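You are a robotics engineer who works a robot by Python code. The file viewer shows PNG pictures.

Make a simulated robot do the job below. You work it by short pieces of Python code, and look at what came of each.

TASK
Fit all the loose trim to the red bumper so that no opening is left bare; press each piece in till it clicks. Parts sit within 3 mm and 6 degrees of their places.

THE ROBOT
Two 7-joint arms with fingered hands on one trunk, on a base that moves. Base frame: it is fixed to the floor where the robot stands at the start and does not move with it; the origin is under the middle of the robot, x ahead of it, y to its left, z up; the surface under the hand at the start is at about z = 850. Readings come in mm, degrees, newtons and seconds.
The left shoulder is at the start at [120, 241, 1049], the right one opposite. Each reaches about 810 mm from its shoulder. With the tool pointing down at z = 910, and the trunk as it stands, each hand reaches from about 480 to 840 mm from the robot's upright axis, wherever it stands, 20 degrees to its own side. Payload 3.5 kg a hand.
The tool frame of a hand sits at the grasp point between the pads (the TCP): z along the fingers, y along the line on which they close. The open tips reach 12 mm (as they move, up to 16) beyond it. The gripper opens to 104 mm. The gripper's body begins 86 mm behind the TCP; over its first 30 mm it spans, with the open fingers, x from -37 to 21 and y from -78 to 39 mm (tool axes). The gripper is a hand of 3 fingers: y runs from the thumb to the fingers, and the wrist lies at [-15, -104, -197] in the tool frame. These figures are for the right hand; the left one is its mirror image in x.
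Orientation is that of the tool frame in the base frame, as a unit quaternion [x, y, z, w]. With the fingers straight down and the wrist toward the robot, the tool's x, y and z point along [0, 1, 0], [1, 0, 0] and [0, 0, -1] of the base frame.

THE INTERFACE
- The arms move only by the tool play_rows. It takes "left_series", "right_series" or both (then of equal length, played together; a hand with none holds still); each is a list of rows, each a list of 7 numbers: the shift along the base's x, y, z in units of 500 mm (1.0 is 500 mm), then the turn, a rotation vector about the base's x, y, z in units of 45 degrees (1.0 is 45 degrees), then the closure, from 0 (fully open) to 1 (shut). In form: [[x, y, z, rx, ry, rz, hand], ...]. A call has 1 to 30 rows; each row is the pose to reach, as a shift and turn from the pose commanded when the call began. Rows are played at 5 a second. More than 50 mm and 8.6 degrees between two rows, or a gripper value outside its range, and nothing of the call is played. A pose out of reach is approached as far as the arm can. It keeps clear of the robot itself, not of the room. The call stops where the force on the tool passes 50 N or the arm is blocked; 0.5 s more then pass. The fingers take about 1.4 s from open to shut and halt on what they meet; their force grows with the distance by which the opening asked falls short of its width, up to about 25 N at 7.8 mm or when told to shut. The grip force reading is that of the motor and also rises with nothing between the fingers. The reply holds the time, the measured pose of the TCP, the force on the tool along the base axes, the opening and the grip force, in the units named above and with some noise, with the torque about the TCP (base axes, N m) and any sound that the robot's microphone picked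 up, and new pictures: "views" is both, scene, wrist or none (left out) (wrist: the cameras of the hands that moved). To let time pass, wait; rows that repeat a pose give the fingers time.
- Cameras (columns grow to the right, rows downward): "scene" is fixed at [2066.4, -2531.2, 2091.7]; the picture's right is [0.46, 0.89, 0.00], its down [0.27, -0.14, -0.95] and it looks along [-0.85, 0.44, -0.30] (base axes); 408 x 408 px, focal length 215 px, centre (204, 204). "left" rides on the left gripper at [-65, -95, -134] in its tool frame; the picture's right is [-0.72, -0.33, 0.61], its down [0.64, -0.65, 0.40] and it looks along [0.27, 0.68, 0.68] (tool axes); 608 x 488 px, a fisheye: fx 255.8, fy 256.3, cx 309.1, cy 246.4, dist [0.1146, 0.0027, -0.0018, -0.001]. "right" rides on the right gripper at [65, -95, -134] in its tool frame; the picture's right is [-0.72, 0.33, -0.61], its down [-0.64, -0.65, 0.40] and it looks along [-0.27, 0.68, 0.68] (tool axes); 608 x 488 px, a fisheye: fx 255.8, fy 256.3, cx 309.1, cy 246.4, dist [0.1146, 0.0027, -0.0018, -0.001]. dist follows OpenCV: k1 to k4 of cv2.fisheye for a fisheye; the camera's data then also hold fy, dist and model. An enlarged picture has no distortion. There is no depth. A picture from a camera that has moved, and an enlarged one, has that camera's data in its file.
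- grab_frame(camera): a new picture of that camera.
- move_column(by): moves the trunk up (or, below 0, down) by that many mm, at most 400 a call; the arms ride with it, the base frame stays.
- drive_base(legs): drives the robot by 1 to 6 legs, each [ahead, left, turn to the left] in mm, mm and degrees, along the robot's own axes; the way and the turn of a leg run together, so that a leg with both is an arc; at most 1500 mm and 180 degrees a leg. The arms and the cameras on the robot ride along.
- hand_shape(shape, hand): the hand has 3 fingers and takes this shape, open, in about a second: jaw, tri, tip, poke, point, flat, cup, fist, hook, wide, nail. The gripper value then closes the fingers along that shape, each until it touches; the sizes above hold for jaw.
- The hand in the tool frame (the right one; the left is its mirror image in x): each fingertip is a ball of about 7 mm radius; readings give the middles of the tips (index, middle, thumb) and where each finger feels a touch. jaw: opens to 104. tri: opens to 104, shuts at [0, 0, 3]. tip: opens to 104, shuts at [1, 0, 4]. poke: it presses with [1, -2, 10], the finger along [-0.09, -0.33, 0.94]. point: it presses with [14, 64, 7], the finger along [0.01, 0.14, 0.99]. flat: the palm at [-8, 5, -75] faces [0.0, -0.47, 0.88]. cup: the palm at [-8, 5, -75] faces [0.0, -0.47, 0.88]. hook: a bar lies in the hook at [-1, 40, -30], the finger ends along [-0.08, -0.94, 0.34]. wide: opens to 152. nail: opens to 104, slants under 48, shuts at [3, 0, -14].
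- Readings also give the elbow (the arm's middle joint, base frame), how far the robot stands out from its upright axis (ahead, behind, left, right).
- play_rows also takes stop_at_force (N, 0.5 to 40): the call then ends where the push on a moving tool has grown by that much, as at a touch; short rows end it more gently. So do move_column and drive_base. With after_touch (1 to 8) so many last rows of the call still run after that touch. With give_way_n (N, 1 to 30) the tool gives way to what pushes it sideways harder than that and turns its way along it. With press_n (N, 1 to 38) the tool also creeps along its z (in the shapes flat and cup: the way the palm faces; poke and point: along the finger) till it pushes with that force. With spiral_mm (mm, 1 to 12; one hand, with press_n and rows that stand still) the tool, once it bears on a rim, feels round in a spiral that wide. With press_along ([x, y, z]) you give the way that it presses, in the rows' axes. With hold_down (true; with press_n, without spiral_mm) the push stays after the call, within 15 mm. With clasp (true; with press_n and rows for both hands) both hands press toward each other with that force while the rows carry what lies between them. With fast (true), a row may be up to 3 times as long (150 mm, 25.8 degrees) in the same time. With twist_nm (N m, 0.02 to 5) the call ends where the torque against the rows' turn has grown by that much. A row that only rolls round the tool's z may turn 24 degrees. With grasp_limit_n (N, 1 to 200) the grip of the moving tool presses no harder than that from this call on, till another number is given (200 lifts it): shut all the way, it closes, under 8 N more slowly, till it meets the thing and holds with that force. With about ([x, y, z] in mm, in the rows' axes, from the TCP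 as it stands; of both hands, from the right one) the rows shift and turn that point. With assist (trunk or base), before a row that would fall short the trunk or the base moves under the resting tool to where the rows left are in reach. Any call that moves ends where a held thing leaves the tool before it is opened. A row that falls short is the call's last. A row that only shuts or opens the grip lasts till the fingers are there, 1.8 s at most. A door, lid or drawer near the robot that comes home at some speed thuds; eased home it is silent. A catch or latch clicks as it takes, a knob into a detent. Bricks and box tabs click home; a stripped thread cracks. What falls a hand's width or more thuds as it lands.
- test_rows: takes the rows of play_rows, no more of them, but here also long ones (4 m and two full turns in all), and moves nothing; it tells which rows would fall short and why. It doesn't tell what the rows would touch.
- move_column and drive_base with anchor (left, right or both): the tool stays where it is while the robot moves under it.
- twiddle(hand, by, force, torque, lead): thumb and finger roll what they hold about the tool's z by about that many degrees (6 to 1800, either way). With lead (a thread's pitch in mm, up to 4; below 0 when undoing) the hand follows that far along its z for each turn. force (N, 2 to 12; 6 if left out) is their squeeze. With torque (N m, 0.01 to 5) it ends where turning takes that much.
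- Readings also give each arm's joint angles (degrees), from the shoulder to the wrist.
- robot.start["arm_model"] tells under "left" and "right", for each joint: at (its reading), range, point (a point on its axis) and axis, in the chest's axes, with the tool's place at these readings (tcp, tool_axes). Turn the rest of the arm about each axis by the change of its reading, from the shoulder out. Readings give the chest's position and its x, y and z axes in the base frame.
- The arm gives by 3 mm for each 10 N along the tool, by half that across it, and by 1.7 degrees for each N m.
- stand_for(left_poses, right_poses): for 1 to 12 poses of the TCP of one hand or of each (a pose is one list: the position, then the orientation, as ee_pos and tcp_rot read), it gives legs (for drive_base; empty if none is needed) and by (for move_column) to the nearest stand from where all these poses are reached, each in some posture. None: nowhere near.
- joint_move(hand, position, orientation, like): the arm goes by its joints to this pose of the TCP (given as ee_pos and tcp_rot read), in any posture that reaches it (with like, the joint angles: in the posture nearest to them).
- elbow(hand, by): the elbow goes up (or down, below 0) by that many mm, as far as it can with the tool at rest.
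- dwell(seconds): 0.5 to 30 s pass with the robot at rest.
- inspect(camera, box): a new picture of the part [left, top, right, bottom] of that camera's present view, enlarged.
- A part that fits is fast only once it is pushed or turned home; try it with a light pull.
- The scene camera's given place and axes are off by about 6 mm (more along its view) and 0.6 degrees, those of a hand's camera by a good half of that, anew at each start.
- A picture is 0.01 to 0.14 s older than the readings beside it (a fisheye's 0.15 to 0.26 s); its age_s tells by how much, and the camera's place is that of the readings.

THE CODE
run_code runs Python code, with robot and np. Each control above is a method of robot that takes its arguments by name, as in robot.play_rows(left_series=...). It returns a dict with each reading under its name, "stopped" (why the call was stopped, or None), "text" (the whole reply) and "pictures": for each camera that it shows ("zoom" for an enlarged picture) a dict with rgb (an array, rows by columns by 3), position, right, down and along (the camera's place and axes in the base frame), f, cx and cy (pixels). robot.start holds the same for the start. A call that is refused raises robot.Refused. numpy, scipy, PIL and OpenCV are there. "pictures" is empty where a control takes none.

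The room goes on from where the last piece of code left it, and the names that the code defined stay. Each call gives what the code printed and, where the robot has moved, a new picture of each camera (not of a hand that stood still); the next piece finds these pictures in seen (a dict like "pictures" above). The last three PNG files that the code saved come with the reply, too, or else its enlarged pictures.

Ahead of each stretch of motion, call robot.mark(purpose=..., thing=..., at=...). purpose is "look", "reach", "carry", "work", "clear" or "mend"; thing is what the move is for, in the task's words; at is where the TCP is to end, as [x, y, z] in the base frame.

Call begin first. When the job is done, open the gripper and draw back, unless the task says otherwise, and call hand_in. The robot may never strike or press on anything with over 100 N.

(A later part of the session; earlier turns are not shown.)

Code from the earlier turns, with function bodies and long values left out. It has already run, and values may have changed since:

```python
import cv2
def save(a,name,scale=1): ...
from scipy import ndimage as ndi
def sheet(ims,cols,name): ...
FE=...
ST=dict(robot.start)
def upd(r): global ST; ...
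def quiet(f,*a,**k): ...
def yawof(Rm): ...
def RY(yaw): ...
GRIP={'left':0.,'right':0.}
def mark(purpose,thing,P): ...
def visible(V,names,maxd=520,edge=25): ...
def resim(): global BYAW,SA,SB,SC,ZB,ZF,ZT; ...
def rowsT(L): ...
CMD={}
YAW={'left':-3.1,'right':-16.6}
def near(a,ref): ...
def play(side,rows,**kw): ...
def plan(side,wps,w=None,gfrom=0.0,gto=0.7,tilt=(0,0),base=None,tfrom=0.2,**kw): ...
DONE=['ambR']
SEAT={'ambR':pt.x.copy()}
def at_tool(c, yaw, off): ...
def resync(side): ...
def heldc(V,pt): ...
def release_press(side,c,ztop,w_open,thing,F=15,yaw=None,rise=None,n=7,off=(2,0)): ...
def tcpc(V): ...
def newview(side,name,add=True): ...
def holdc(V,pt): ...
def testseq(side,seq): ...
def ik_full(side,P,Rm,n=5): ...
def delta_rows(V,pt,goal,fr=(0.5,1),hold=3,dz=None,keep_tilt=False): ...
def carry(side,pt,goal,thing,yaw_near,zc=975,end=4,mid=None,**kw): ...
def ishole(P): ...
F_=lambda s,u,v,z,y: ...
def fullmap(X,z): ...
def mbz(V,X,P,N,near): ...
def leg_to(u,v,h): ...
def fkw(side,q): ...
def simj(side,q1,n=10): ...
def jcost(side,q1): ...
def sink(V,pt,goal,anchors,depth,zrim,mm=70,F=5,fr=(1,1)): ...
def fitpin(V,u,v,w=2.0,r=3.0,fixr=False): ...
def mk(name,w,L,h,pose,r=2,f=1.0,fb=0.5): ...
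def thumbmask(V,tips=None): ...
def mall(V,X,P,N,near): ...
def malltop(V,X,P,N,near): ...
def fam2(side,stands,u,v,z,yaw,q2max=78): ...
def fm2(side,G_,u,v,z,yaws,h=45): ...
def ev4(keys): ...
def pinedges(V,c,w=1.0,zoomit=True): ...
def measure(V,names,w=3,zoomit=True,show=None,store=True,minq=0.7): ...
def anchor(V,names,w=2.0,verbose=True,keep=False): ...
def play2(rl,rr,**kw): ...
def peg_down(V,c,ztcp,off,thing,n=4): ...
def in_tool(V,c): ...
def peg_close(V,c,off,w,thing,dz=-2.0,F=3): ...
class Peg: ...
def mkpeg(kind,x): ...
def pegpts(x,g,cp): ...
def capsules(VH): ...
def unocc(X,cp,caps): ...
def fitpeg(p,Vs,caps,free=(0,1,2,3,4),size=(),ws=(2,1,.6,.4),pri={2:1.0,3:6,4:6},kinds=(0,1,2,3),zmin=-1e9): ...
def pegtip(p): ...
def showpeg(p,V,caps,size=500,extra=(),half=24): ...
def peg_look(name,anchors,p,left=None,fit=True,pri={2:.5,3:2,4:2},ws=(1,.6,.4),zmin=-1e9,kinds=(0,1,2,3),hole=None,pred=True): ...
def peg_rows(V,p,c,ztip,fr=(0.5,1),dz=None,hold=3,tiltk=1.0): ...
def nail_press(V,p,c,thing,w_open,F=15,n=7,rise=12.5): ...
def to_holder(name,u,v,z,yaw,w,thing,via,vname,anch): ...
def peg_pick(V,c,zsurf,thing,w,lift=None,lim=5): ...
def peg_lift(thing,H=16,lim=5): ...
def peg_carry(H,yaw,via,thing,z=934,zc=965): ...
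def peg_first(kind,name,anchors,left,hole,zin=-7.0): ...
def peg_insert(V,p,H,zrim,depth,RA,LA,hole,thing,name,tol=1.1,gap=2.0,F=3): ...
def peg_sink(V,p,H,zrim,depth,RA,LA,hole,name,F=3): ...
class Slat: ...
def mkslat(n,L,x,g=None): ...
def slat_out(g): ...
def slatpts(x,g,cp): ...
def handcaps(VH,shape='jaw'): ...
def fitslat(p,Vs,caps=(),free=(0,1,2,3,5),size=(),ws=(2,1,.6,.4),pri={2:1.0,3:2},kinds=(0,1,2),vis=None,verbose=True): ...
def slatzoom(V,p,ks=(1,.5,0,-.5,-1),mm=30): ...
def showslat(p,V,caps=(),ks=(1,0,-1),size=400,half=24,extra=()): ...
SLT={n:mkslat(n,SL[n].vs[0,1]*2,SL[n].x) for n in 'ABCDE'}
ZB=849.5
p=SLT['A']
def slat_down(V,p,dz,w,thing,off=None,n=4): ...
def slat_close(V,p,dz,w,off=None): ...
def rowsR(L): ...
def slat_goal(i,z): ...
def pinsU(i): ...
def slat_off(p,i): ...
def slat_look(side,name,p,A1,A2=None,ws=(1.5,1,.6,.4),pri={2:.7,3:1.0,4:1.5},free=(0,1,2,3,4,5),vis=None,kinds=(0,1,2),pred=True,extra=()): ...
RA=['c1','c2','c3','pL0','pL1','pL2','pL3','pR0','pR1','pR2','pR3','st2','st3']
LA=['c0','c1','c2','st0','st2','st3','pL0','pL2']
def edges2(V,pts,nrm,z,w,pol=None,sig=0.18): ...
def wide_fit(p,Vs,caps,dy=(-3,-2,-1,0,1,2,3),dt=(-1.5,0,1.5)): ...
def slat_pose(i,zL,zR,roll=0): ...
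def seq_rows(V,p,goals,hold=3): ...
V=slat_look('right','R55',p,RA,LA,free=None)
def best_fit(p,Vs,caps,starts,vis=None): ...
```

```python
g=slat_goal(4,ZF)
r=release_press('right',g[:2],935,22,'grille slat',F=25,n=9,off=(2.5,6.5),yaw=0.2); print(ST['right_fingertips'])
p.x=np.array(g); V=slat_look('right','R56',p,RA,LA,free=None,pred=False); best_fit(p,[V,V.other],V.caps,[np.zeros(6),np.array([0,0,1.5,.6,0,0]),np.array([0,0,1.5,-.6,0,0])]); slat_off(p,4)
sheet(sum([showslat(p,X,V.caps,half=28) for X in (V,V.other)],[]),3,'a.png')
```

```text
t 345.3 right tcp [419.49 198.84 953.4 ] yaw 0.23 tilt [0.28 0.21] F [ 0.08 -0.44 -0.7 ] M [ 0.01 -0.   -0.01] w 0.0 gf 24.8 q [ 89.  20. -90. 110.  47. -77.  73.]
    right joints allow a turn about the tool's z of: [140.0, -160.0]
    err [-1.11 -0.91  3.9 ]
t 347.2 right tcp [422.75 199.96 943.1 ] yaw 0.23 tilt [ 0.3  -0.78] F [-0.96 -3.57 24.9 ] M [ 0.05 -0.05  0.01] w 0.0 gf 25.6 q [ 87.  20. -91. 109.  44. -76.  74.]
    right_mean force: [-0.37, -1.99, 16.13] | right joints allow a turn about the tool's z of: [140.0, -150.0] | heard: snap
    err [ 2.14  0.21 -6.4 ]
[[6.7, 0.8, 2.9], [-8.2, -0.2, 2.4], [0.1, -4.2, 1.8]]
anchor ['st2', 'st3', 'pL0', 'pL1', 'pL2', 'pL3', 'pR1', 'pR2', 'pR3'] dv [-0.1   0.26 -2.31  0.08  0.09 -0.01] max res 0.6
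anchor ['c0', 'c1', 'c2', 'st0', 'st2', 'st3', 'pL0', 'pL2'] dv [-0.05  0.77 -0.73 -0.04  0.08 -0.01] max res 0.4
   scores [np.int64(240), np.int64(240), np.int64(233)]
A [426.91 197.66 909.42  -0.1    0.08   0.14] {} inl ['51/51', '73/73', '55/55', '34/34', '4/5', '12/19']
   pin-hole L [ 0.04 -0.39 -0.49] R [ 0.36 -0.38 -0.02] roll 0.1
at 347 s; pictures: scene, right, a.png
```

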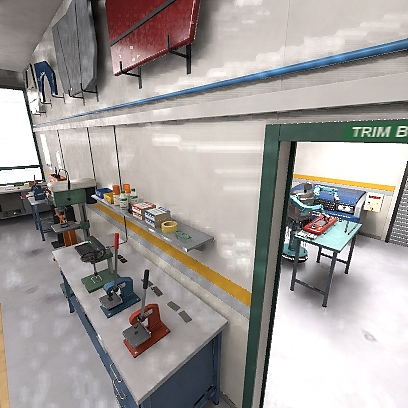

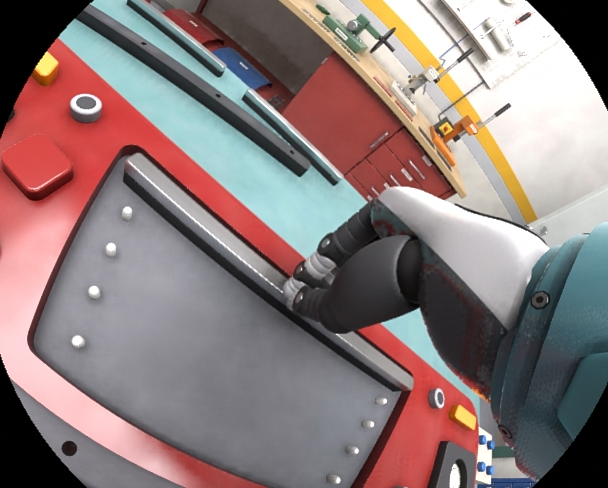

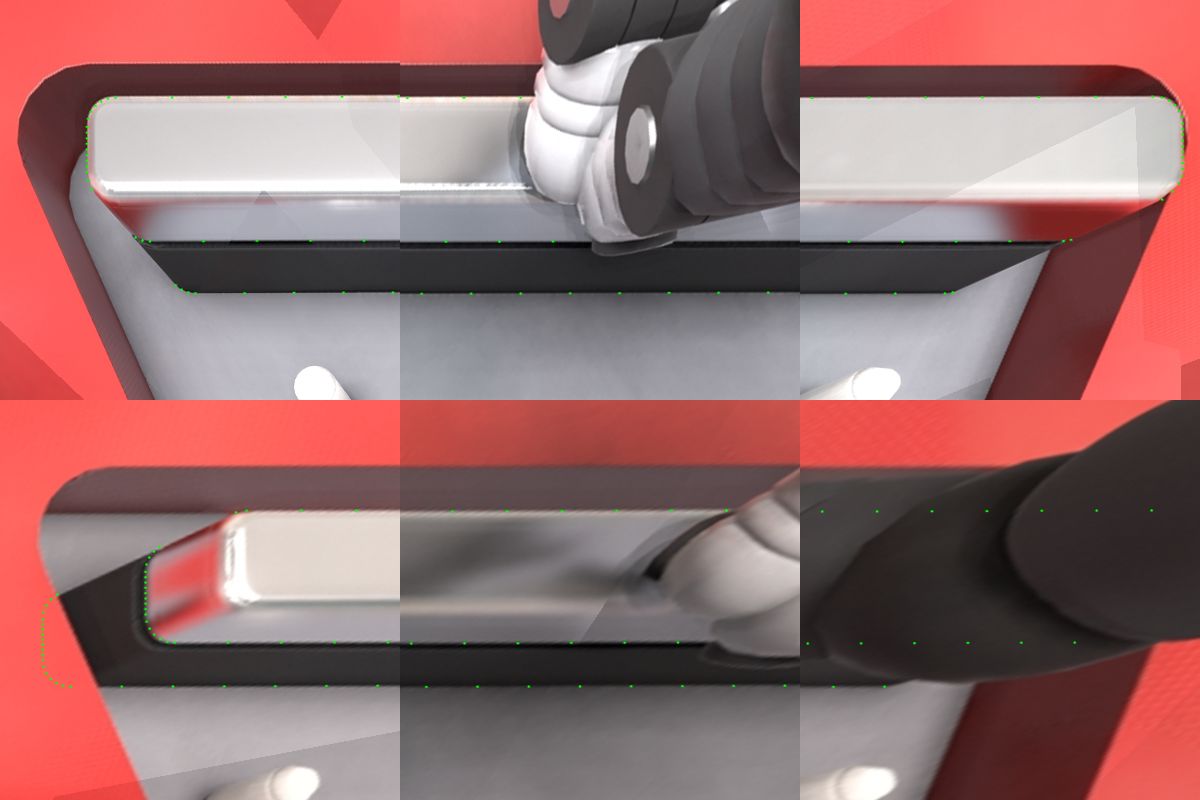

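```python
SEAT['A']=p.x.copy(); DONE.append('A'); CMD['right']=(CMD['right'][0]-[0,0,3],CMD['right'][1])
resync('left'); print(CMD['left'][0],YAW['left'],ST['left_joint angles'])
for nm,(u,v,z,y) in {'D':(392,635,856,-90),'E':(383,727,856,-90),'PD':(377,197,920,0),'B':(715,294,856,0),'C':(714,575,856,1.5),'PB':(327,197,920,0)}.items():
    m,q,E=ik_full('left',[u,v,z],RY(y),n=15); print(nm)
    for i in np.where(m>max(4,m.max()-14))[0][:9]: print('   ',round(m[i]),q[i].round(),E[i].round())
print(testseq('left',[(392,635,960,-90),(392,635,856,-90),(392,635,970,-90),(430,420,975,-45),(377,197,970,0),(377,197,916,0)]))
```

```text
[ 384.67  687.25 1088.4 ] -40.01430285106961 [81.4, 129.7, -64.1, 129.0, 118.5, -58.6, -20.4]
D
    27 [-19.  48.  31. 111.  90. -88. -70.] [ 136.  800. 1018.]
    33 [-29.  58.  30. 111.  98. -76. -70.] [ 143.  830. 1068.]
    22 [-44.  69.  34. 111. 106. -63. -73.] [ 158.  848. 1121.]
    19 [ 108.  103. -128.  111.  117.  -51.  -79.] [ 181.  853. 1174.]
    32 [ 45. 100. -74. 111. 132. -41. -89.] [ 211.  844. 1223.]
    22 [105.   8. 125. 111.  92.  90.  -7.] [ 412.  515. 1220.]
    27 [-19.  48.  31. 111. -90.  88. 110.] [ 136.  800. 1018.]
    33 [-29.  58.  30. 111. -82.  76. 110.] [ 143.  830. 1068.]
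    22 [-44.  69.  34. 111. -74.  63. 107.] [ 158.  848. 1121.]
E
    30 [-36.  56.  43.  99. 102. -85. -86.] [ 119.  835. 1074.]
    30 [-36.  56.  43.  99. -78.  85.  94.] [ 119.  835. 1074.]
    42 [  71.  105. -100.   99.  -42.   54.   75.] [ 173.  855. 1217.]
    41 [ 30. 106. -70.  99. -25.  48.  62.] [ 205.  841. 1256.]
    35 [ -1. 112. -52.  99.  -5.  45.  47.] [ 242.  818. 1285.]
    28 [-20. 119. -45.  99.  16.  46.  30.] [ 281.  788. 1304.]
PD
    19 [  98.    5. -106.  107.   55.  -96.  126.] [ 396.  452. 1192.]
    24 [ 108.    1. -116.  107.   63.  -86.  132.] [ 385.  434. 1245.]
    18 [ 119.   -5. -125.  107.   71.  -74.  137.] [ 362.  412. 1291.]
    11 [ 128.  -12. -133.  107.   78.  -62.  141.] [ 327.  388. 1328.]
    19 [  98.    5. -106.  107. -125.   96.  -54.] [ 396.  452. 1192.]
    24 [ 108.    1. -116.  107. -117.   86.  -48.] [ 385.  434. 1245.]
    18 [ 119.   -5. -125.  107. -109.   74.  -43.] [ 362.  412. 1291.]
    11 [ 128.  -12. -133.  107. -102.   62.  -39.] [ 327.  388. 1328.]
B
    14 [ 69.  -9.  13.  29. -32. -56.  27.] [ 356.  422. 1081.]
    17 [ 68.  -6.  -2.  29. -20. -58.  32.] [ 361.  433. 1079.]
    21 [ 69.  -2. -16.  29.  -7. -59.  36.] [ 367.  444. 1080.]
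    24 [ 71.   1. -31.  29.   5. -59.  41.] [ 373.  453. 1084.]
    27 [ 73.   4. -45.  29.  17. -58.  45.] [ 379.  461. 1091.]
    27 [ 76.   6. -60.  29.  29. -57.  50.] [ 384.  466. 1100.]
    27 [ 79.   8. -75.  29.  41. -54.  53.] [ 389.  469. 1111.]
    27 [ 83.   8. -90.  29.  54. -52.  57.] [ 392.  470. 1122.]
    27 [  86.    8. -105.   29.   66.  -48.   59.] [ 394.  467. 1134.]
C
    53 [ 50.  43. -31.  66.  34. -62.  29.] [ 345.  680. 1048.]
    59 [ 58.  49. -49.  66.  43. -56.  37.] [ 353.  697. 1077.]
    64 [ 68.  53. -70.  66.  51. -50.  44.] [ 362.  706. 1110.]
    54 [ 82.  54. -93.  66.  59. -43.  51.] [ 372.  705. 1143.]
PB
    12 [  95.    1. -104.  112.   56. -103.  133.] [ 386.  430. 1180.]
    20 [ 106.   -3. -113.  112.   64.  -92.  139.] [ 377.  414. 1235.]
    14 [ 117.   -9. -121.  112.   72.  -80.  144.] [ 353.  395. 1285.]
    8 [ 127.  -15. -128.  112.   78.  -68.  147.] [ 317.  373. 1326.]
    12 [  95.    1. -104.  112. -124.  103.  -47.] [ 386.  430. 1180.]
    20 [ 106.   -3. -113.  112. -116.   92.  -41.] [ 377.  414. 1235.]
    14 [ 117.   -9. -121.  112. -108.   80.  -36.] [ 353.  395. 1285.]
    8 [ 127.  -15. -128.  112. -102.   68.  -33.] [ 317.  373. 1326.]
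left hand would fall short: row 5, 6 (row 5: the arm would meet the other arm; short by 64.0 mm and 13.0 degrees; the last pose is in reach with the trunk moved by 50.0 mm; with assist the robot looks for a place from which the rows are in reach)
at 347 s; pictures: scene
```

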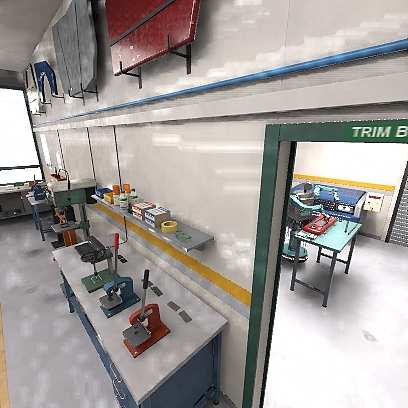

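```python
p=SLT['D']; c=at_tool(p.x,-90.4,(-2.5,-0.6)); mark('reach','grille slat',(*c,882))
r=upd(robot.hand_shape(shape='nail',hand='left')); GRIP['left']=0; resync('left')
P0=CMD['right'][0]
rr=plan('right',[(P0[0],P0[1],995,0),(410,-110,1030,-5)],w=30,end=0,gfrom=.2,gto=.9)
rl=plan('left',[(c[0],c[1],960,-86),(c[0],c[1],882,-90.4)],w=28,end=4,gto=.6)
play2(rl,rr); print(ST['left_fingertips'])
V=newview('left','L53'); V.mask[:]=0; anchor(V,visible(V,['st0','st1','st2','st3','c0','pL0','pL1'],maxd=600)); P,Rm=tcpc(V); print(P)
m=V.full['rgb'].copy(); save(m,'b.png',2)
```

```text
t 351.3 left tcp [394.79 635.08 881.7 ] yaw -90.27 tilt [0.13 0.1 ] F [-1.06  0.63 -0.6 ] M [-0.   -0.01 -0.01] w 28.1 gf 0.1 q [ 78. 102. -98. 113. 124. -50. -80.]
    left_mean force: [0.26, -0.12, -0.06] | left joints allow a turn about the tool's z of: [150.0, -30.0] | right joints allow a turn about the tool's z of: [150.0, -100.0]
    err [ 0.    0.11 -0.3 ]
t 351.3 right tcp [ 404.5  -111.51 1027.  ] yaw -4.99 tilt [0.25 0.86] F [-0.37 -0.2   0.1 ] M [-0.01  0.01  0.05] w 29.7 gf 0.0 q [ 95.  58. -81.  98.  74. -64.  27.]
    right_mean force: [0.22, -0.12, 0.15] | left joints allow a turn about the tool's z of: [150.0, -30.0] | right joints allow a turn about the tool's z of: [150.0, -100.0]
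    err [-5.5  -1.51 -3.  ]
[[-2.0, 21.3, -14.1], [8.9, -4.3, -46.7], [-1.9, -22.1, -15.4]]
anchor ['st0'] dv [-0.09  0.07 -0.11 -0.01 -0.01  0.  ] max res 0.0
[395.57 635.99 881.59]
at 351 s; pictures: scene, right, left, b.png
```

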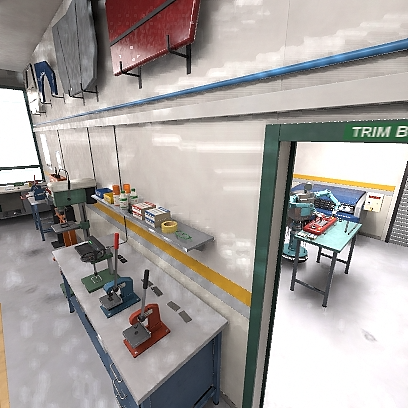

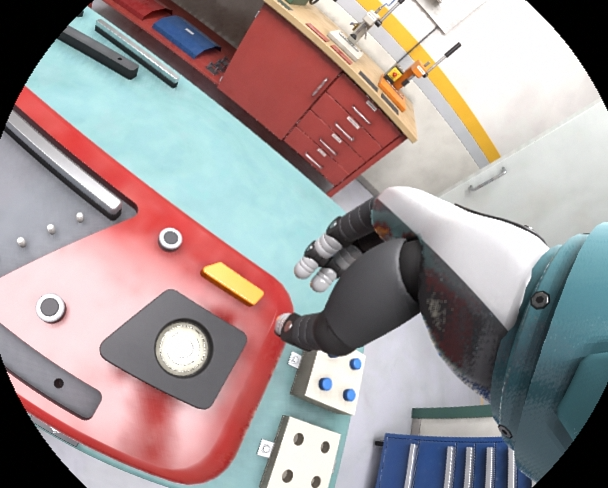

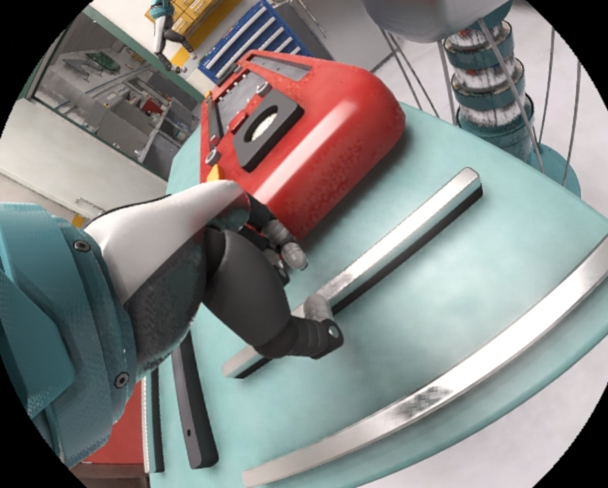

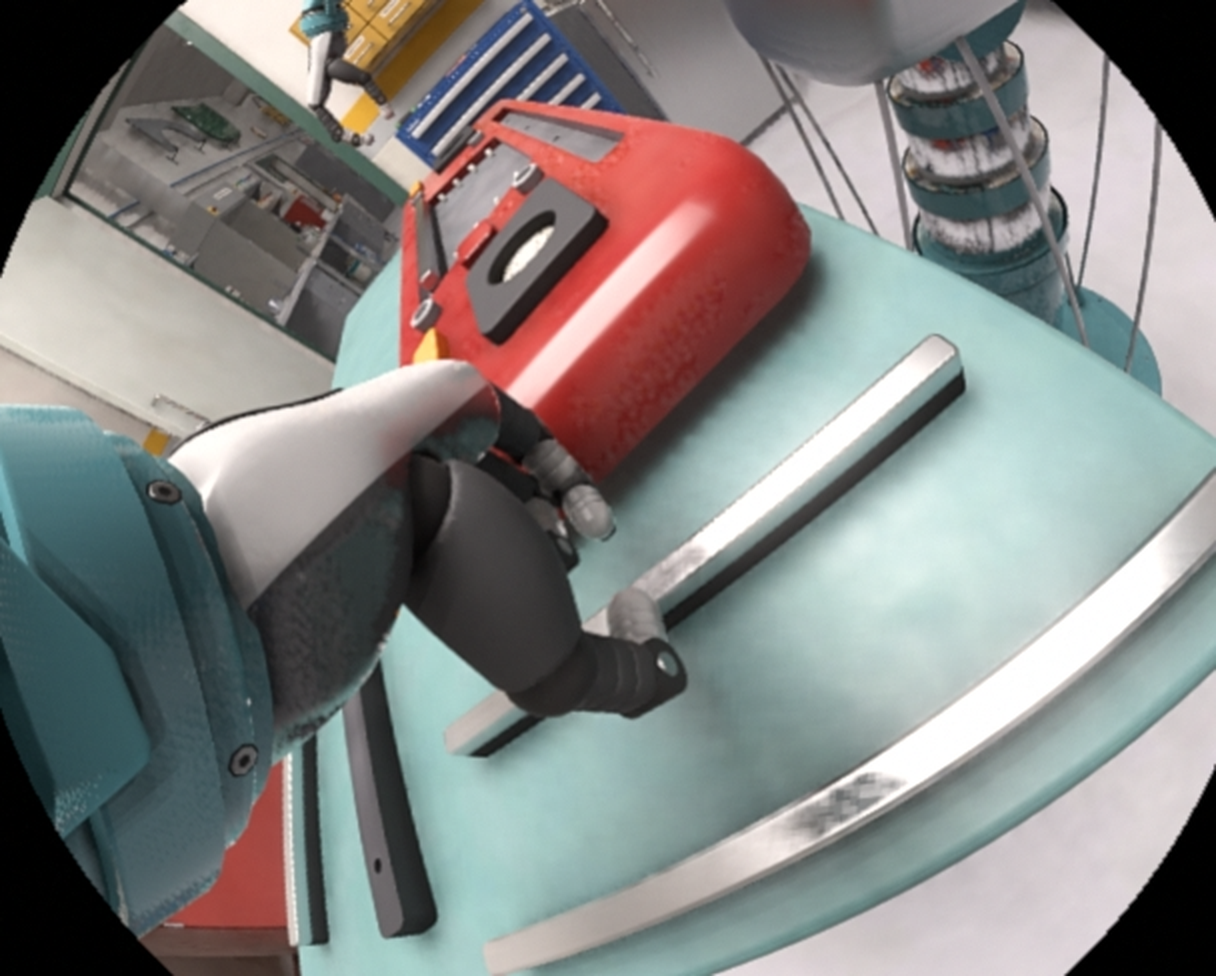

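```python
SHAPE={'left':'nail','right':'jaw'}
_tm2=thumbmask
def thumbmask(V,tips=None):
    if SHAPE[V.cam]!='nail': return _tm2(V,tips)
    m=np.zeros((488,608),np.uint8); P=np.array([[0,200],[150,195],[235,178],[262,205],[290,240],[285,275],[297,305],[303,350],[262,360],[240,342],[205,302],[125,400],[0,488]],float)
    cv2.fillPoly(m,[P.astype(np.int32)],1)
    for x,y,r in ((300,336,23),(322,334,23),(314,308,19)): cv2.circle(m,(x,y),r,1,-1)
    if V.cam=='right': m=np.roll(m[:,::-1],(2,14),(0,1)).copy(); m[:,:14]=0
    V.mask=m; return m
_hc=handcaps
def handcaps(VH):
    if SHAPE[VH.cam]!='nail': return _hc(VH)
    c=capsules(VH); return [c[0],c[0],c[1],c[1]]
thumbmask(V); caps=handcaps(V); slatzoom(V,p); fitslat(p,[V],caps,free=(0,1,5),ws=(3,2,1,.6,.4)); pE=SLT['E']; slatzoom(V,pE); fitslat(pE,[V],caps,free=(0,1,5),ws=(3,2,1,.6,.4))
sheet(showslat(p,V,caps)+showslat(pE,V,caps),3,'b.png')
NOFF=(-2.6,-0.8)
slat_down(V,p,-18.2,26,'grille slat',off=NOFF)
V=newview('left','L54',add=False); anchor(V,['st0']); caps=handcaps(V); slatzoom(V,p); fitslat(p,[V],caps,free=(0,1,5),ws=(2,1,.6,.4)); print(in_tool(V,p.x),ST['left_fingertips']); sheet(showslat(p,V,caps),3,'a.png')
```

```text
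D [393.12 636.55 849.5    0.     0.   -90.45] {} inl ['27/27', '30/30', '28/28', '33/33', '4/4', '2/2']
E [383.6  720.77 849.5    0.     0.   -86.72] {} inl ['5/6', '3/7', '0/0', '19/19', '0/0', '0/0']
   move [  0.14  -0.26 -28.49]
t 352.8 left tcp [395.56 635.58 852.9 ] yaw -90.73 tilt [0.13 0.1 ] F [ 0.35 -0.21 -0.4 ] M [-0.01  0.03 -0.01] w 27.1 gf 0.1 q [  76.   99. -101.  110.  126.  -46.  -85.]
    left_mean force: [0.09, 0.03, -0.1] | left joints allow a turn about the tool's z of: [150.0, -30.0]
    err [ 0.64  0.87 -0.61]
anchor ['st0'] dv [-0.27  0.39 -0.55 -0.04 -0.03 -0.  ] max res 0.1
D [393.16 636.5  849.5    0.     0.   -90.43] {} inl ['30/30', '29/29', '29/29', '28/28', '4/4', '2/2']
[-3.78 -0.28  3.48] [[-2.0, 21.3, -14.1], [8.9, -4.3, -46.7], [-1.8, -20.9, -15.1]]
at 353 s; pictures: scene, left, b.png, a.png
```

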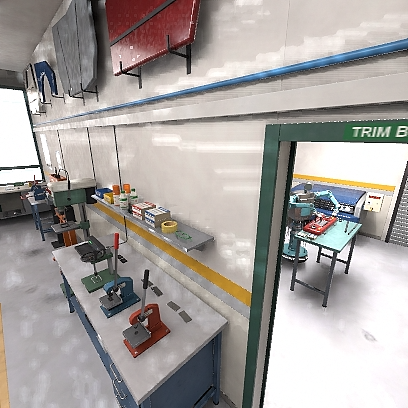

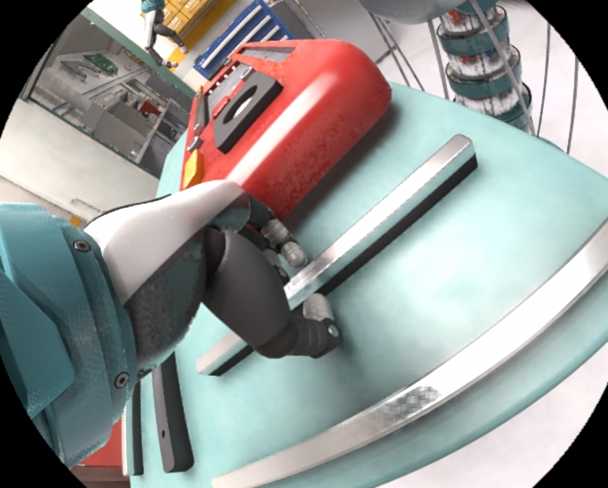

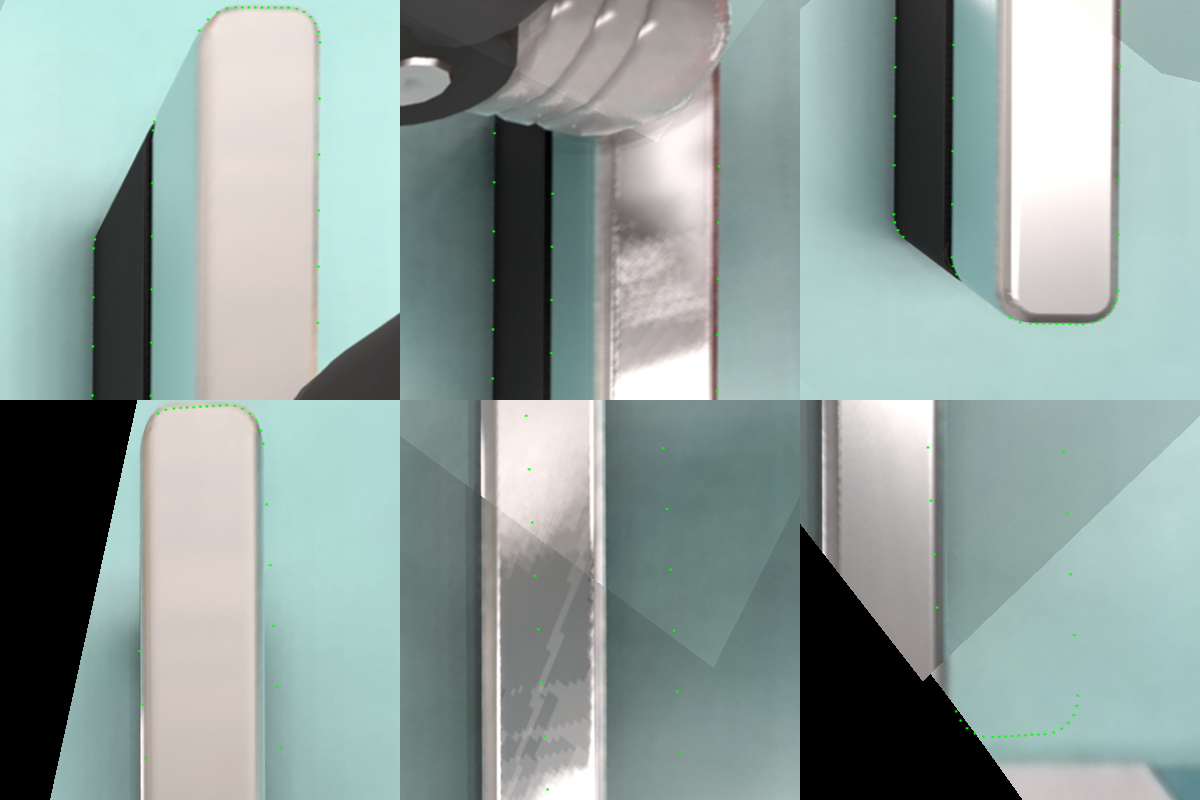

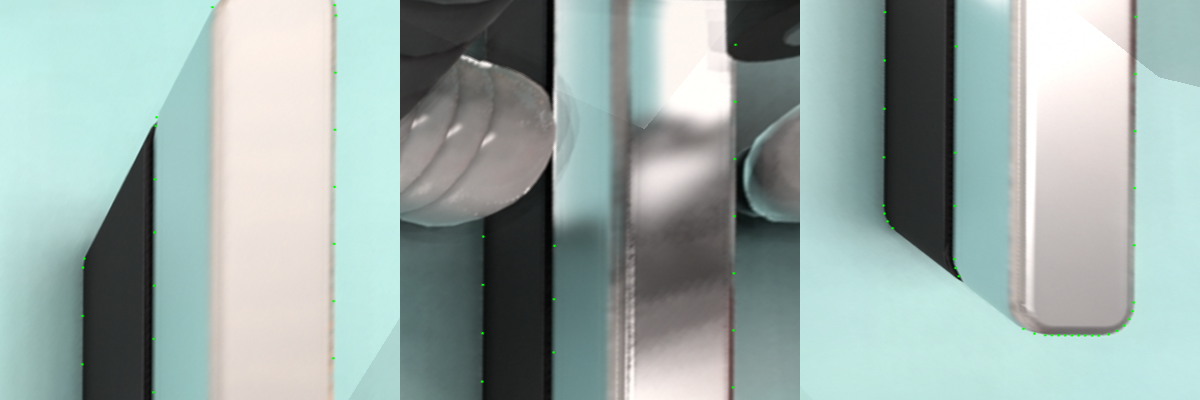

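```python
pE.x=np.array([383.9,727.7,ZB,0,0,-89.8])
def slat_pinch(V,p,dz,lim=9):
    side=V.cam; P,Rm=tcpc(V); y=near(yawof(Rm),YAW[side]); yaw=near(p.x[5],y); c=at_tool(p.x,yaw,NOFF); d=np.r_[c,p.x[2]+p.h+dz]-P; w0=104*(1-GRIP[side]); print('   move',d,yaw-y)
    e=(*d,yaw-y); r=play(side,rowsT([(*e,w0),(*e,w0)]+[(*e,0)]*2),grasp_limit_n=lim); print('   tips',ST[side+'_fingertips']); return r
slat_pinch(V,p,-18.2)
V=newview('left','L55',add=False); anchor(V,['st0']); caps=handcaps(V); slatzoom(V,p); fitslat(p,[V],caps,free=(0,1,4,5),ws=(4,3,2,1,.6,.4)); holdc(V,p); ims=showslat(p,V,caps)
mark('carry','grille slat',CMD['left'][0]+[0,0,8]); play('left',[[0,0,z/500,0,0,0,1.0] for z in (3,8,8,8,8)]); print(ST['left_fingertips'])
V=newview('left','L56',add=False); anchor(V,['st0']); caps=handcaps(V); print(heldc(V,p)); slatzoom(V,p); fitslat(p,[V],caps,free=(0,1,2,3,4,5),ws=(4,3,2,1,.6,.4),pri={2:1}); holdc(V,p); sheet(ims+showslat(p,V,caps),3,'a.png')
```

```text
move [-1.19 -0.5   0.13] 0.19828836942096473
t 354.7 left tcp [395.3  635.03 853.5 ] yaw -90.73 tilt [0.13 0.1 ] F [ 0.63  1.06 -0.1 ] M [-0.05  0.    0.01] w 10.1 gf 9.1 q [  76.   99. -101.  111.  125.  -46.  -85.]
    left_mean force: [-0.08, -0.1, 0.2] | left_touch: [[-0.5, 5.6, -10.5], -, [-1.0, -7.6, -11.1]] | left joints allow a turn about the tool's z of: [150.0, -30.0]
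    err [ 1.57  0.82 -0.14]
   tips [[-2.9, 10.6, -13.5], [9.0, -3.8, -50.9], [-3.2, -13.2, -16.0]]
anchor ['st0'] dv [-0.13 -0.5   0.36  0.03  0.    0.02] max res 0.1
D [393.78 636.67 849.5    0.     0.05 -91.24] {} inl ['24/24', '0/0', '28/28', '21/21', '0/0', '3/3']
in hand [-2.45 -1.57  3.21] yaw -0.64
t 355.8 left tcp [394.3  636.58 862.  ] yaw -90.73 tilt [0.13 0.1 ] F [-0.02 -0.41 -0.4 ] M [0.02 0.01 0.01] w 8.6 gf 8.9 q [  77.  100. -100.  112.  125.  -47.  -84.]
    left_mean force: [0.32, 0.17, -0.5] | left_touch: [[-0.4, 5.9, -11.8], -, [-1.1, -8.4, -11.9]] | left joints allow a turn about the tool's z of: [150.0, -30.0]
    err [0.57 2.37 0.36]
[[-3.2, 11.3, -12.7], [8.7, -3.0, -57.8], [-2.5, -15.1, -14.5]]
anchor ['st0'] dv [ 0.37  0.45 -0.16 -0.03  0.01 -0.03] max res 0.1
[391.33 637.81 858.29   0.07   0.01 -91.25]
D [395.23 640.18 860.09   2.43   1.94 -91.55] {} inl ['12/12', '7/12', '27/28', '20/20', '1/2', '3/3']
in hand [ 1.41 -3.98  1.41] yaw -0.94
at 356 s; pictures: scene, left, a.png
```

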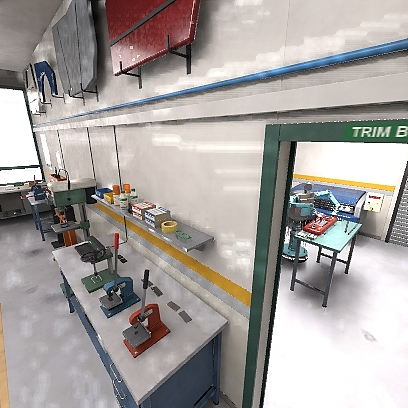

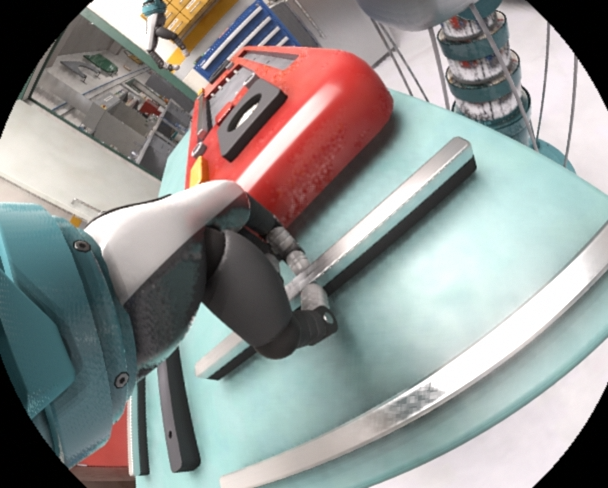

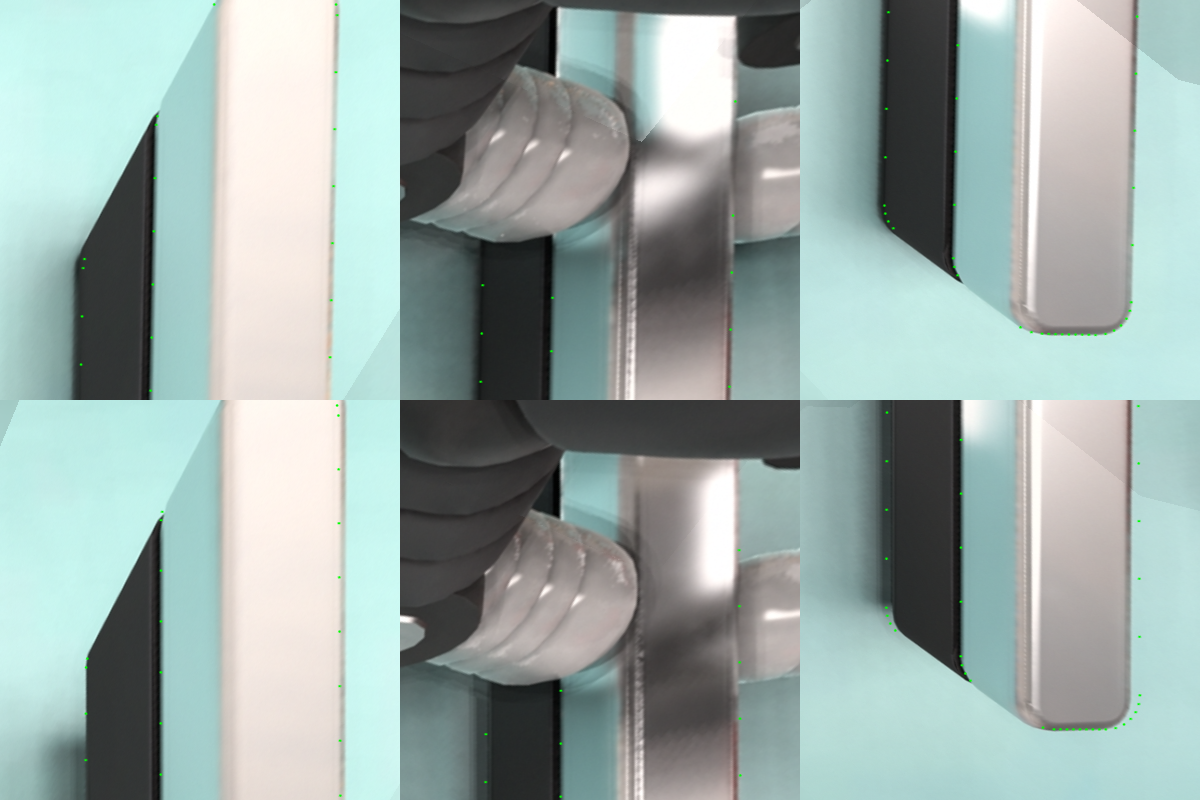

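```python
p.x=np.array([391.33,637.81,858.29,0.07,0.01,-91.25]); x0=p.x.copy()
for t in (0,1.,-1.):
    p.x=x0+[0,0,0,0,t,0]; fitslat(p,[V],caps,free=(0,1,2,3,4,5),ws=(2,1.5,1,.6,.4),pri={0:.15,2:.15,3:2})
p.x=x0.copy(); fitslat(p,[V],caps,free=(0,1,2,3,4,5),ws=(2,1.5,1,.6,.4),pri={0:.15,2:.15,3:2}); holdc(V,p)
sheet(showslat(p,V,caps,half=32),3,'a.png')
```

```text
D [391.41 640.69 858.22   8.68  -0.29 -89.79] {} inl ['26/26', '19/26', '27/28', '19/19', '1/2', '2/2']
D [391.36 640.8  858.29   8.85  -0.17 -89.9 ] {} inl ['24/24', '18/27', '27/29', '13/13', '0/1', '1/3']
D [391.41 639.47 858.18   5.61  -0.25 -90.22] {} inl ['21/21', '10/13', '9/15', '21/25', '2/2', '1/3']
D [391.41 640.69 858.22   8.68  -0.29 -89.79] {} inl ['26/26', '19/26', '27/28', '19/19', '1/2', '2/2']
in hand [-2.41 -4.45  3.29] yaw 0.82
at 356 s; pictures: a.png
```

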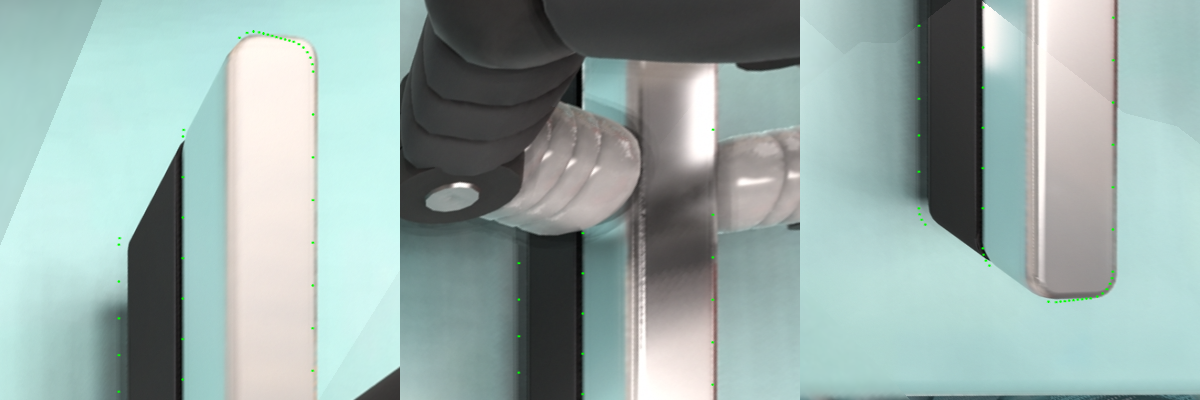

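```python
def edges2(V,pts,nrm,z,w,pol=None,sig=0.18):
    t=np.arange(-w-2,w+2.01,0.05); tan=np.stack([-nrm[:,1],nrm[:,0]],-1); acc=0
    Q=pts[:,None]+nrm[:,None]*t[None,:,None]; Q=np.dstack([Q,np.broadcast_to(np.asarray(z,float).reshape(-1,1),Q.shape[:2])])
    st=np.where(np.abs(nrm).max(1)>.97,.7,.25)[:,None,None]
    for o in (-1,0,1):
        Q2=Q.copy(); Q2[...,:2]+=o*st*tan[:,None]; acc=acc+V.sample(Q2).astype(np.float32)/3
    g1=ndi.gaussian_filter1d(acc,sig/0.05,axis=1,order=1)/0.05; g=g1-0.9*ndi.gaussian_filter1d(acc,0.8/0.05,axis=1,order=1)/0.05
    if pol is not None and pol[0]>0:
        m=g1@np.asarray(pol,float); lum=acc.mean(2); pk=(m>=np.roll(m,1,1))&(m>np.roll(m,-1,1))&(m>14)&(t>-w-1.2)
        i=pk.argmax(1); ar=np.arange(len(i)); mm=m[ar,i]*pk.any(1); mm[np.abs(t[i])>w]=0; mm[lum[ar,np.maximum(i-12,0)]>95]=0
        return pts+nrm*t[i][:,None],mm
    m=np.linalg.norm(g,axis=2) if pol is None else g@np.asarray(pol,float)
    m[:,np.abs(t)>w]=-1e9; i=m.argmax(1); mm=m[np.arange(len(i)),i]; mm[np.abs(t[i])>w-0.06]=0
    return pts+nrm*t[i][:,None],mm
p.x=x0.copy(); fitslat(p,[V],caps,free=(0,1,2,3,4,5),ws=(2.5,2,1.5,1,.6,.4),pri={0:.3,2:.3,3:3}); holdc(V,p)
sheet(showslat(p,V,caps,half=32),3,'a.png')
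```

```text
D [391.47 637.95 857.83   0.72  -0.35 -89.75] {} inl ['27/27', '28/28', '28/29', '34/34', '0/4', '2/2']
in hand [-2.32 -1.71  3.67] yaw 0.87
at 356 s; pictures: a.png
```

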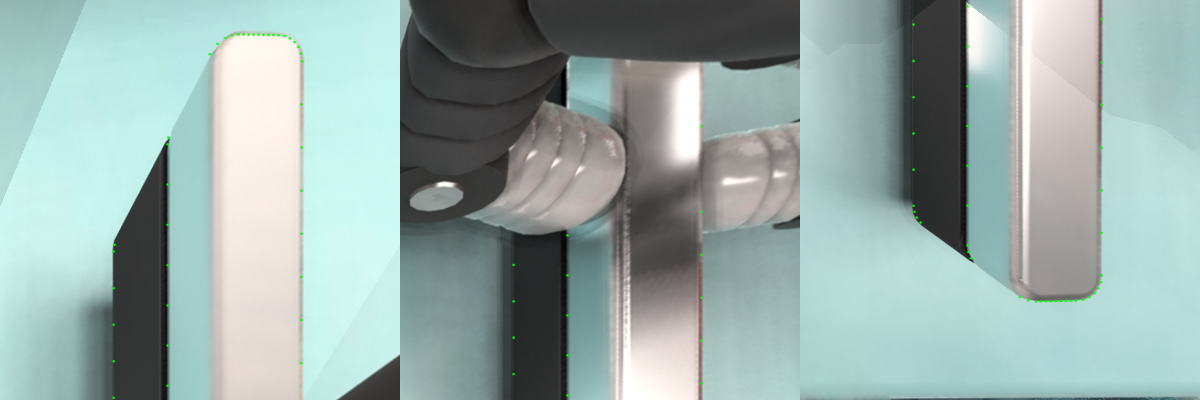

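```python
goal=slat_goal(2,ZF+20)
carry('left',p,goal,'grille slat',0,zc=960,mid=[(425,430,968,-45)]); print(ST['left_fingertips'])
LA2=['c0','c1','c2','c3','pL0','pL1','pR0','pR1','pR3','pL3','st1','st2','st3']; RA2=['c3','c2','pR0','pR1','pR3','st3']
V=slat_look('left','L57',p,LA2,RA2,free=None)
ST3=[np.array([0,0,0,a,0,b]) for a in (0,1,-1) for b in (0,1.2,-1.2)]
best_fit(p,[V,V.other],V.caps,ST3); slat_off(p,2); holdc(V,p)
def show2(V,p,i=None): sheet(sum([showslat(p,X,V.caps,half=30,extra=pinsU(i) if i is not None else ()) for X in (V,V.other)],[]),3,'a.png')
show2(V,p,2)
```

```text
to [378.72 199.48 933.35] -0.6592647091500337 [-0.38 -0.62]
t 360.1 left tcp [379.23 200.31 935.4 ] yaw -0.82 tilt [-0.53 -0.25] F [ 0.11 -0.34 -0.7 ] M [-0.    0.02 -0.04] w 8.7 gf 9.1 q [  90.    8.  -96.  110.   48. -105.  119.]
    left_mean force: [0.03, 0.01, -0.47] | left_touch: [[-0.7, 6.2, -11.1], -, [-0.3, -7.8, -12.1]] | left joints allow a turn about the tool's z of: [260.0, -70.0]
    err [0.51 0.82 2.05]
[[-3.2, 11.3, -12.7], [8.7, -3.0, -57.8], [-2.5, -15.1, -14.5]]
anchor ['c2', 'pL0', 'pL1', 'pR0', 'pR1'] dv [ 0.45 -0.5   1.12  0.01  0.   -0.12] max res 0.7
   pred [378.09 197.61 930.42  -0.26   0.38   0.  ]
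anchor ['c3', 'st3', 'pR3'] dv [-0.19  1.39 -1.28 -0.05 -0.03  0.05] max res 1.0
   scores [np.int64(193), np.int64(192), np.int64(192), np.int64(192), np.int64(191), np.int64(184), np.int64(184), np.int64(172), np.int64(94)]
D [377.93 197.4  929.76   0.24   1.74  -0.12] {} inl ['42/42', '42/42', '27/43', '33/33', '17/20', '17/20']
   pin-hole L [-1.58 -0.23 20.57] R [-0.23 -0.24 19.6 ] roll 1.7
in hand [-2.53 -1.85  4.34] yaw 0.75
at 360 s; pictures: scene, left, a.png
```

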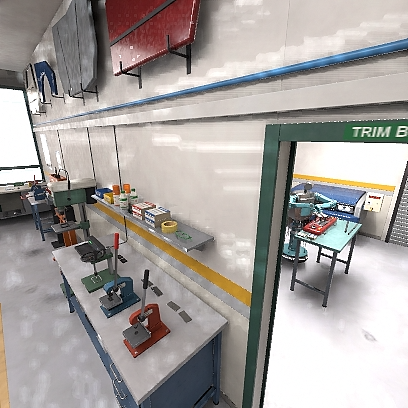

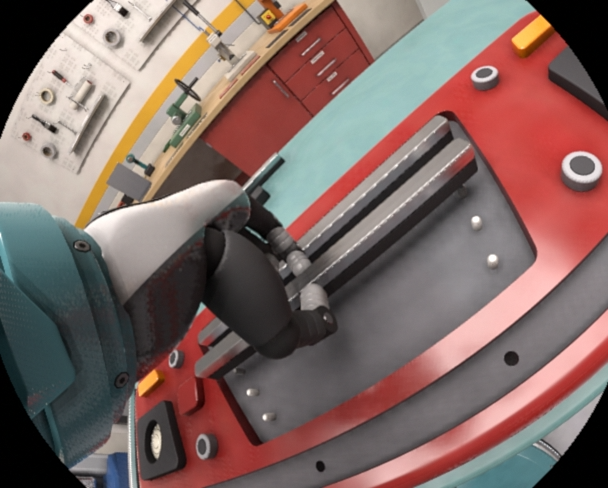

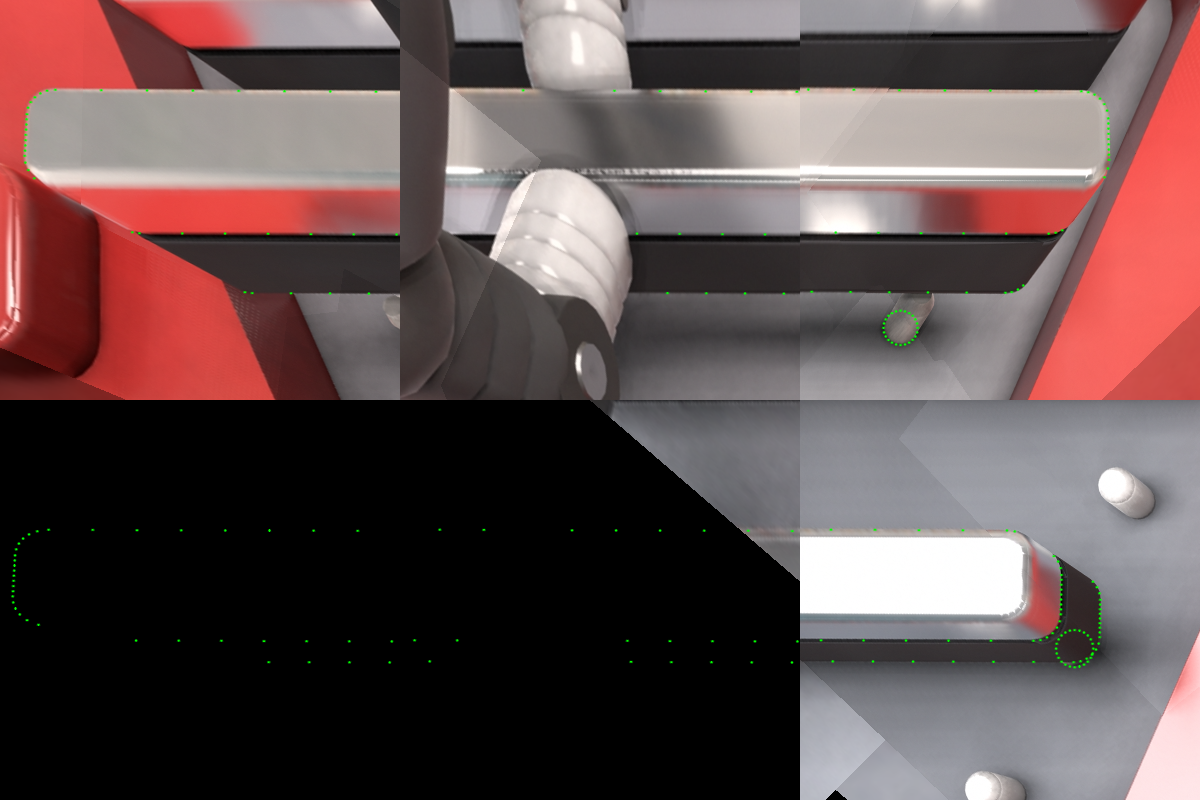

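```python
def slat_check(name,p,i,starts=None):
    V=slat_look('left',name,p,LA2,RA2,free=None); best_fit(p,[V,V.other],V.caps,starts or [np.array([0,0,0,a,0,b]) for a,b in ((0,0),(0,1),(0,-1),(.8,0),(-.8,0))]); o=slat_off(p,i); show2(V,p,i); return V,o
mark('carry','grille slat',(378,200,917))
play('left',seq_rows(V,p,[slat_pose(2,16.5,16.5,1),slat_pose(2,13,13,.5)],hold=4))
V,o=slat_check('L58',p,2)
if np.abs(o[:,:2]).max()<1.6:
    r=play('left',seq_rows(V,p,[slat_pose(2,z,z,.3) for z in (12.8,12.5,10.5,8,5.5,3)]),stop_at_force=4)
    V,o=slat_check('L59',p,2)
```

```text
in hand [-2.53 -1.85  4.34] yaw 0.75
   delta [-0.98 -0.21 -3.57] [-0.23 -0.74  0.33]
   delta [-1.01 -0.21 -7.06] [-0.23 -1.24  0.33]
t 361.4 left tcp [379.8  199.41 926.2 ] yaw -0.50 tilt [-0.52 -1.81] F [ 1.17  0.07 -1.2 ] M [ 0.   -0.03  0.  ] w 8.3 gf 9.3 q [  89.    8.  -97.  109.   46. -105.  120.]
    left_mean force: [-0.07, -0.09, -0.51] | left_touch: [[-1.8, 4.7, -10.9], -, [-1.8, -8.2, -11.9]] | left joints allow a turn about the tool's z of: [90.0, -60.0]
    err [ 2.09  0.13 -0.09]
anchor ['c2', 'pL0', 'pL1', 'pR0', 'pR1'] dv [ 0.4  -0.21  1.09  0.07  0.05 -0.02] max res 0.6
   pred [378.35 197.04 921.55   0.26   0.31   0.39]
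anchor ['c3', 'st3', 'pR3'] dv [-0.23  1.29 -1.13 -0.05 -0.03  0.04] max res 0.9
   scores [np.int64(93), np.int64(69), np.int64(65), np.int64(62), np.int64(53)]
D [377.62 197.29 922.01   0.25  -0.47  -1.97] {} inl ['18/19', '6/8', '7/13', '24/24', '0/6', '9/10']
   pin-hole L [-5.   -0.06 12.87] R [ 3.82 -0.2  11.78] roll -0.5
at 361 s; pictures: scene, left, a.png
```

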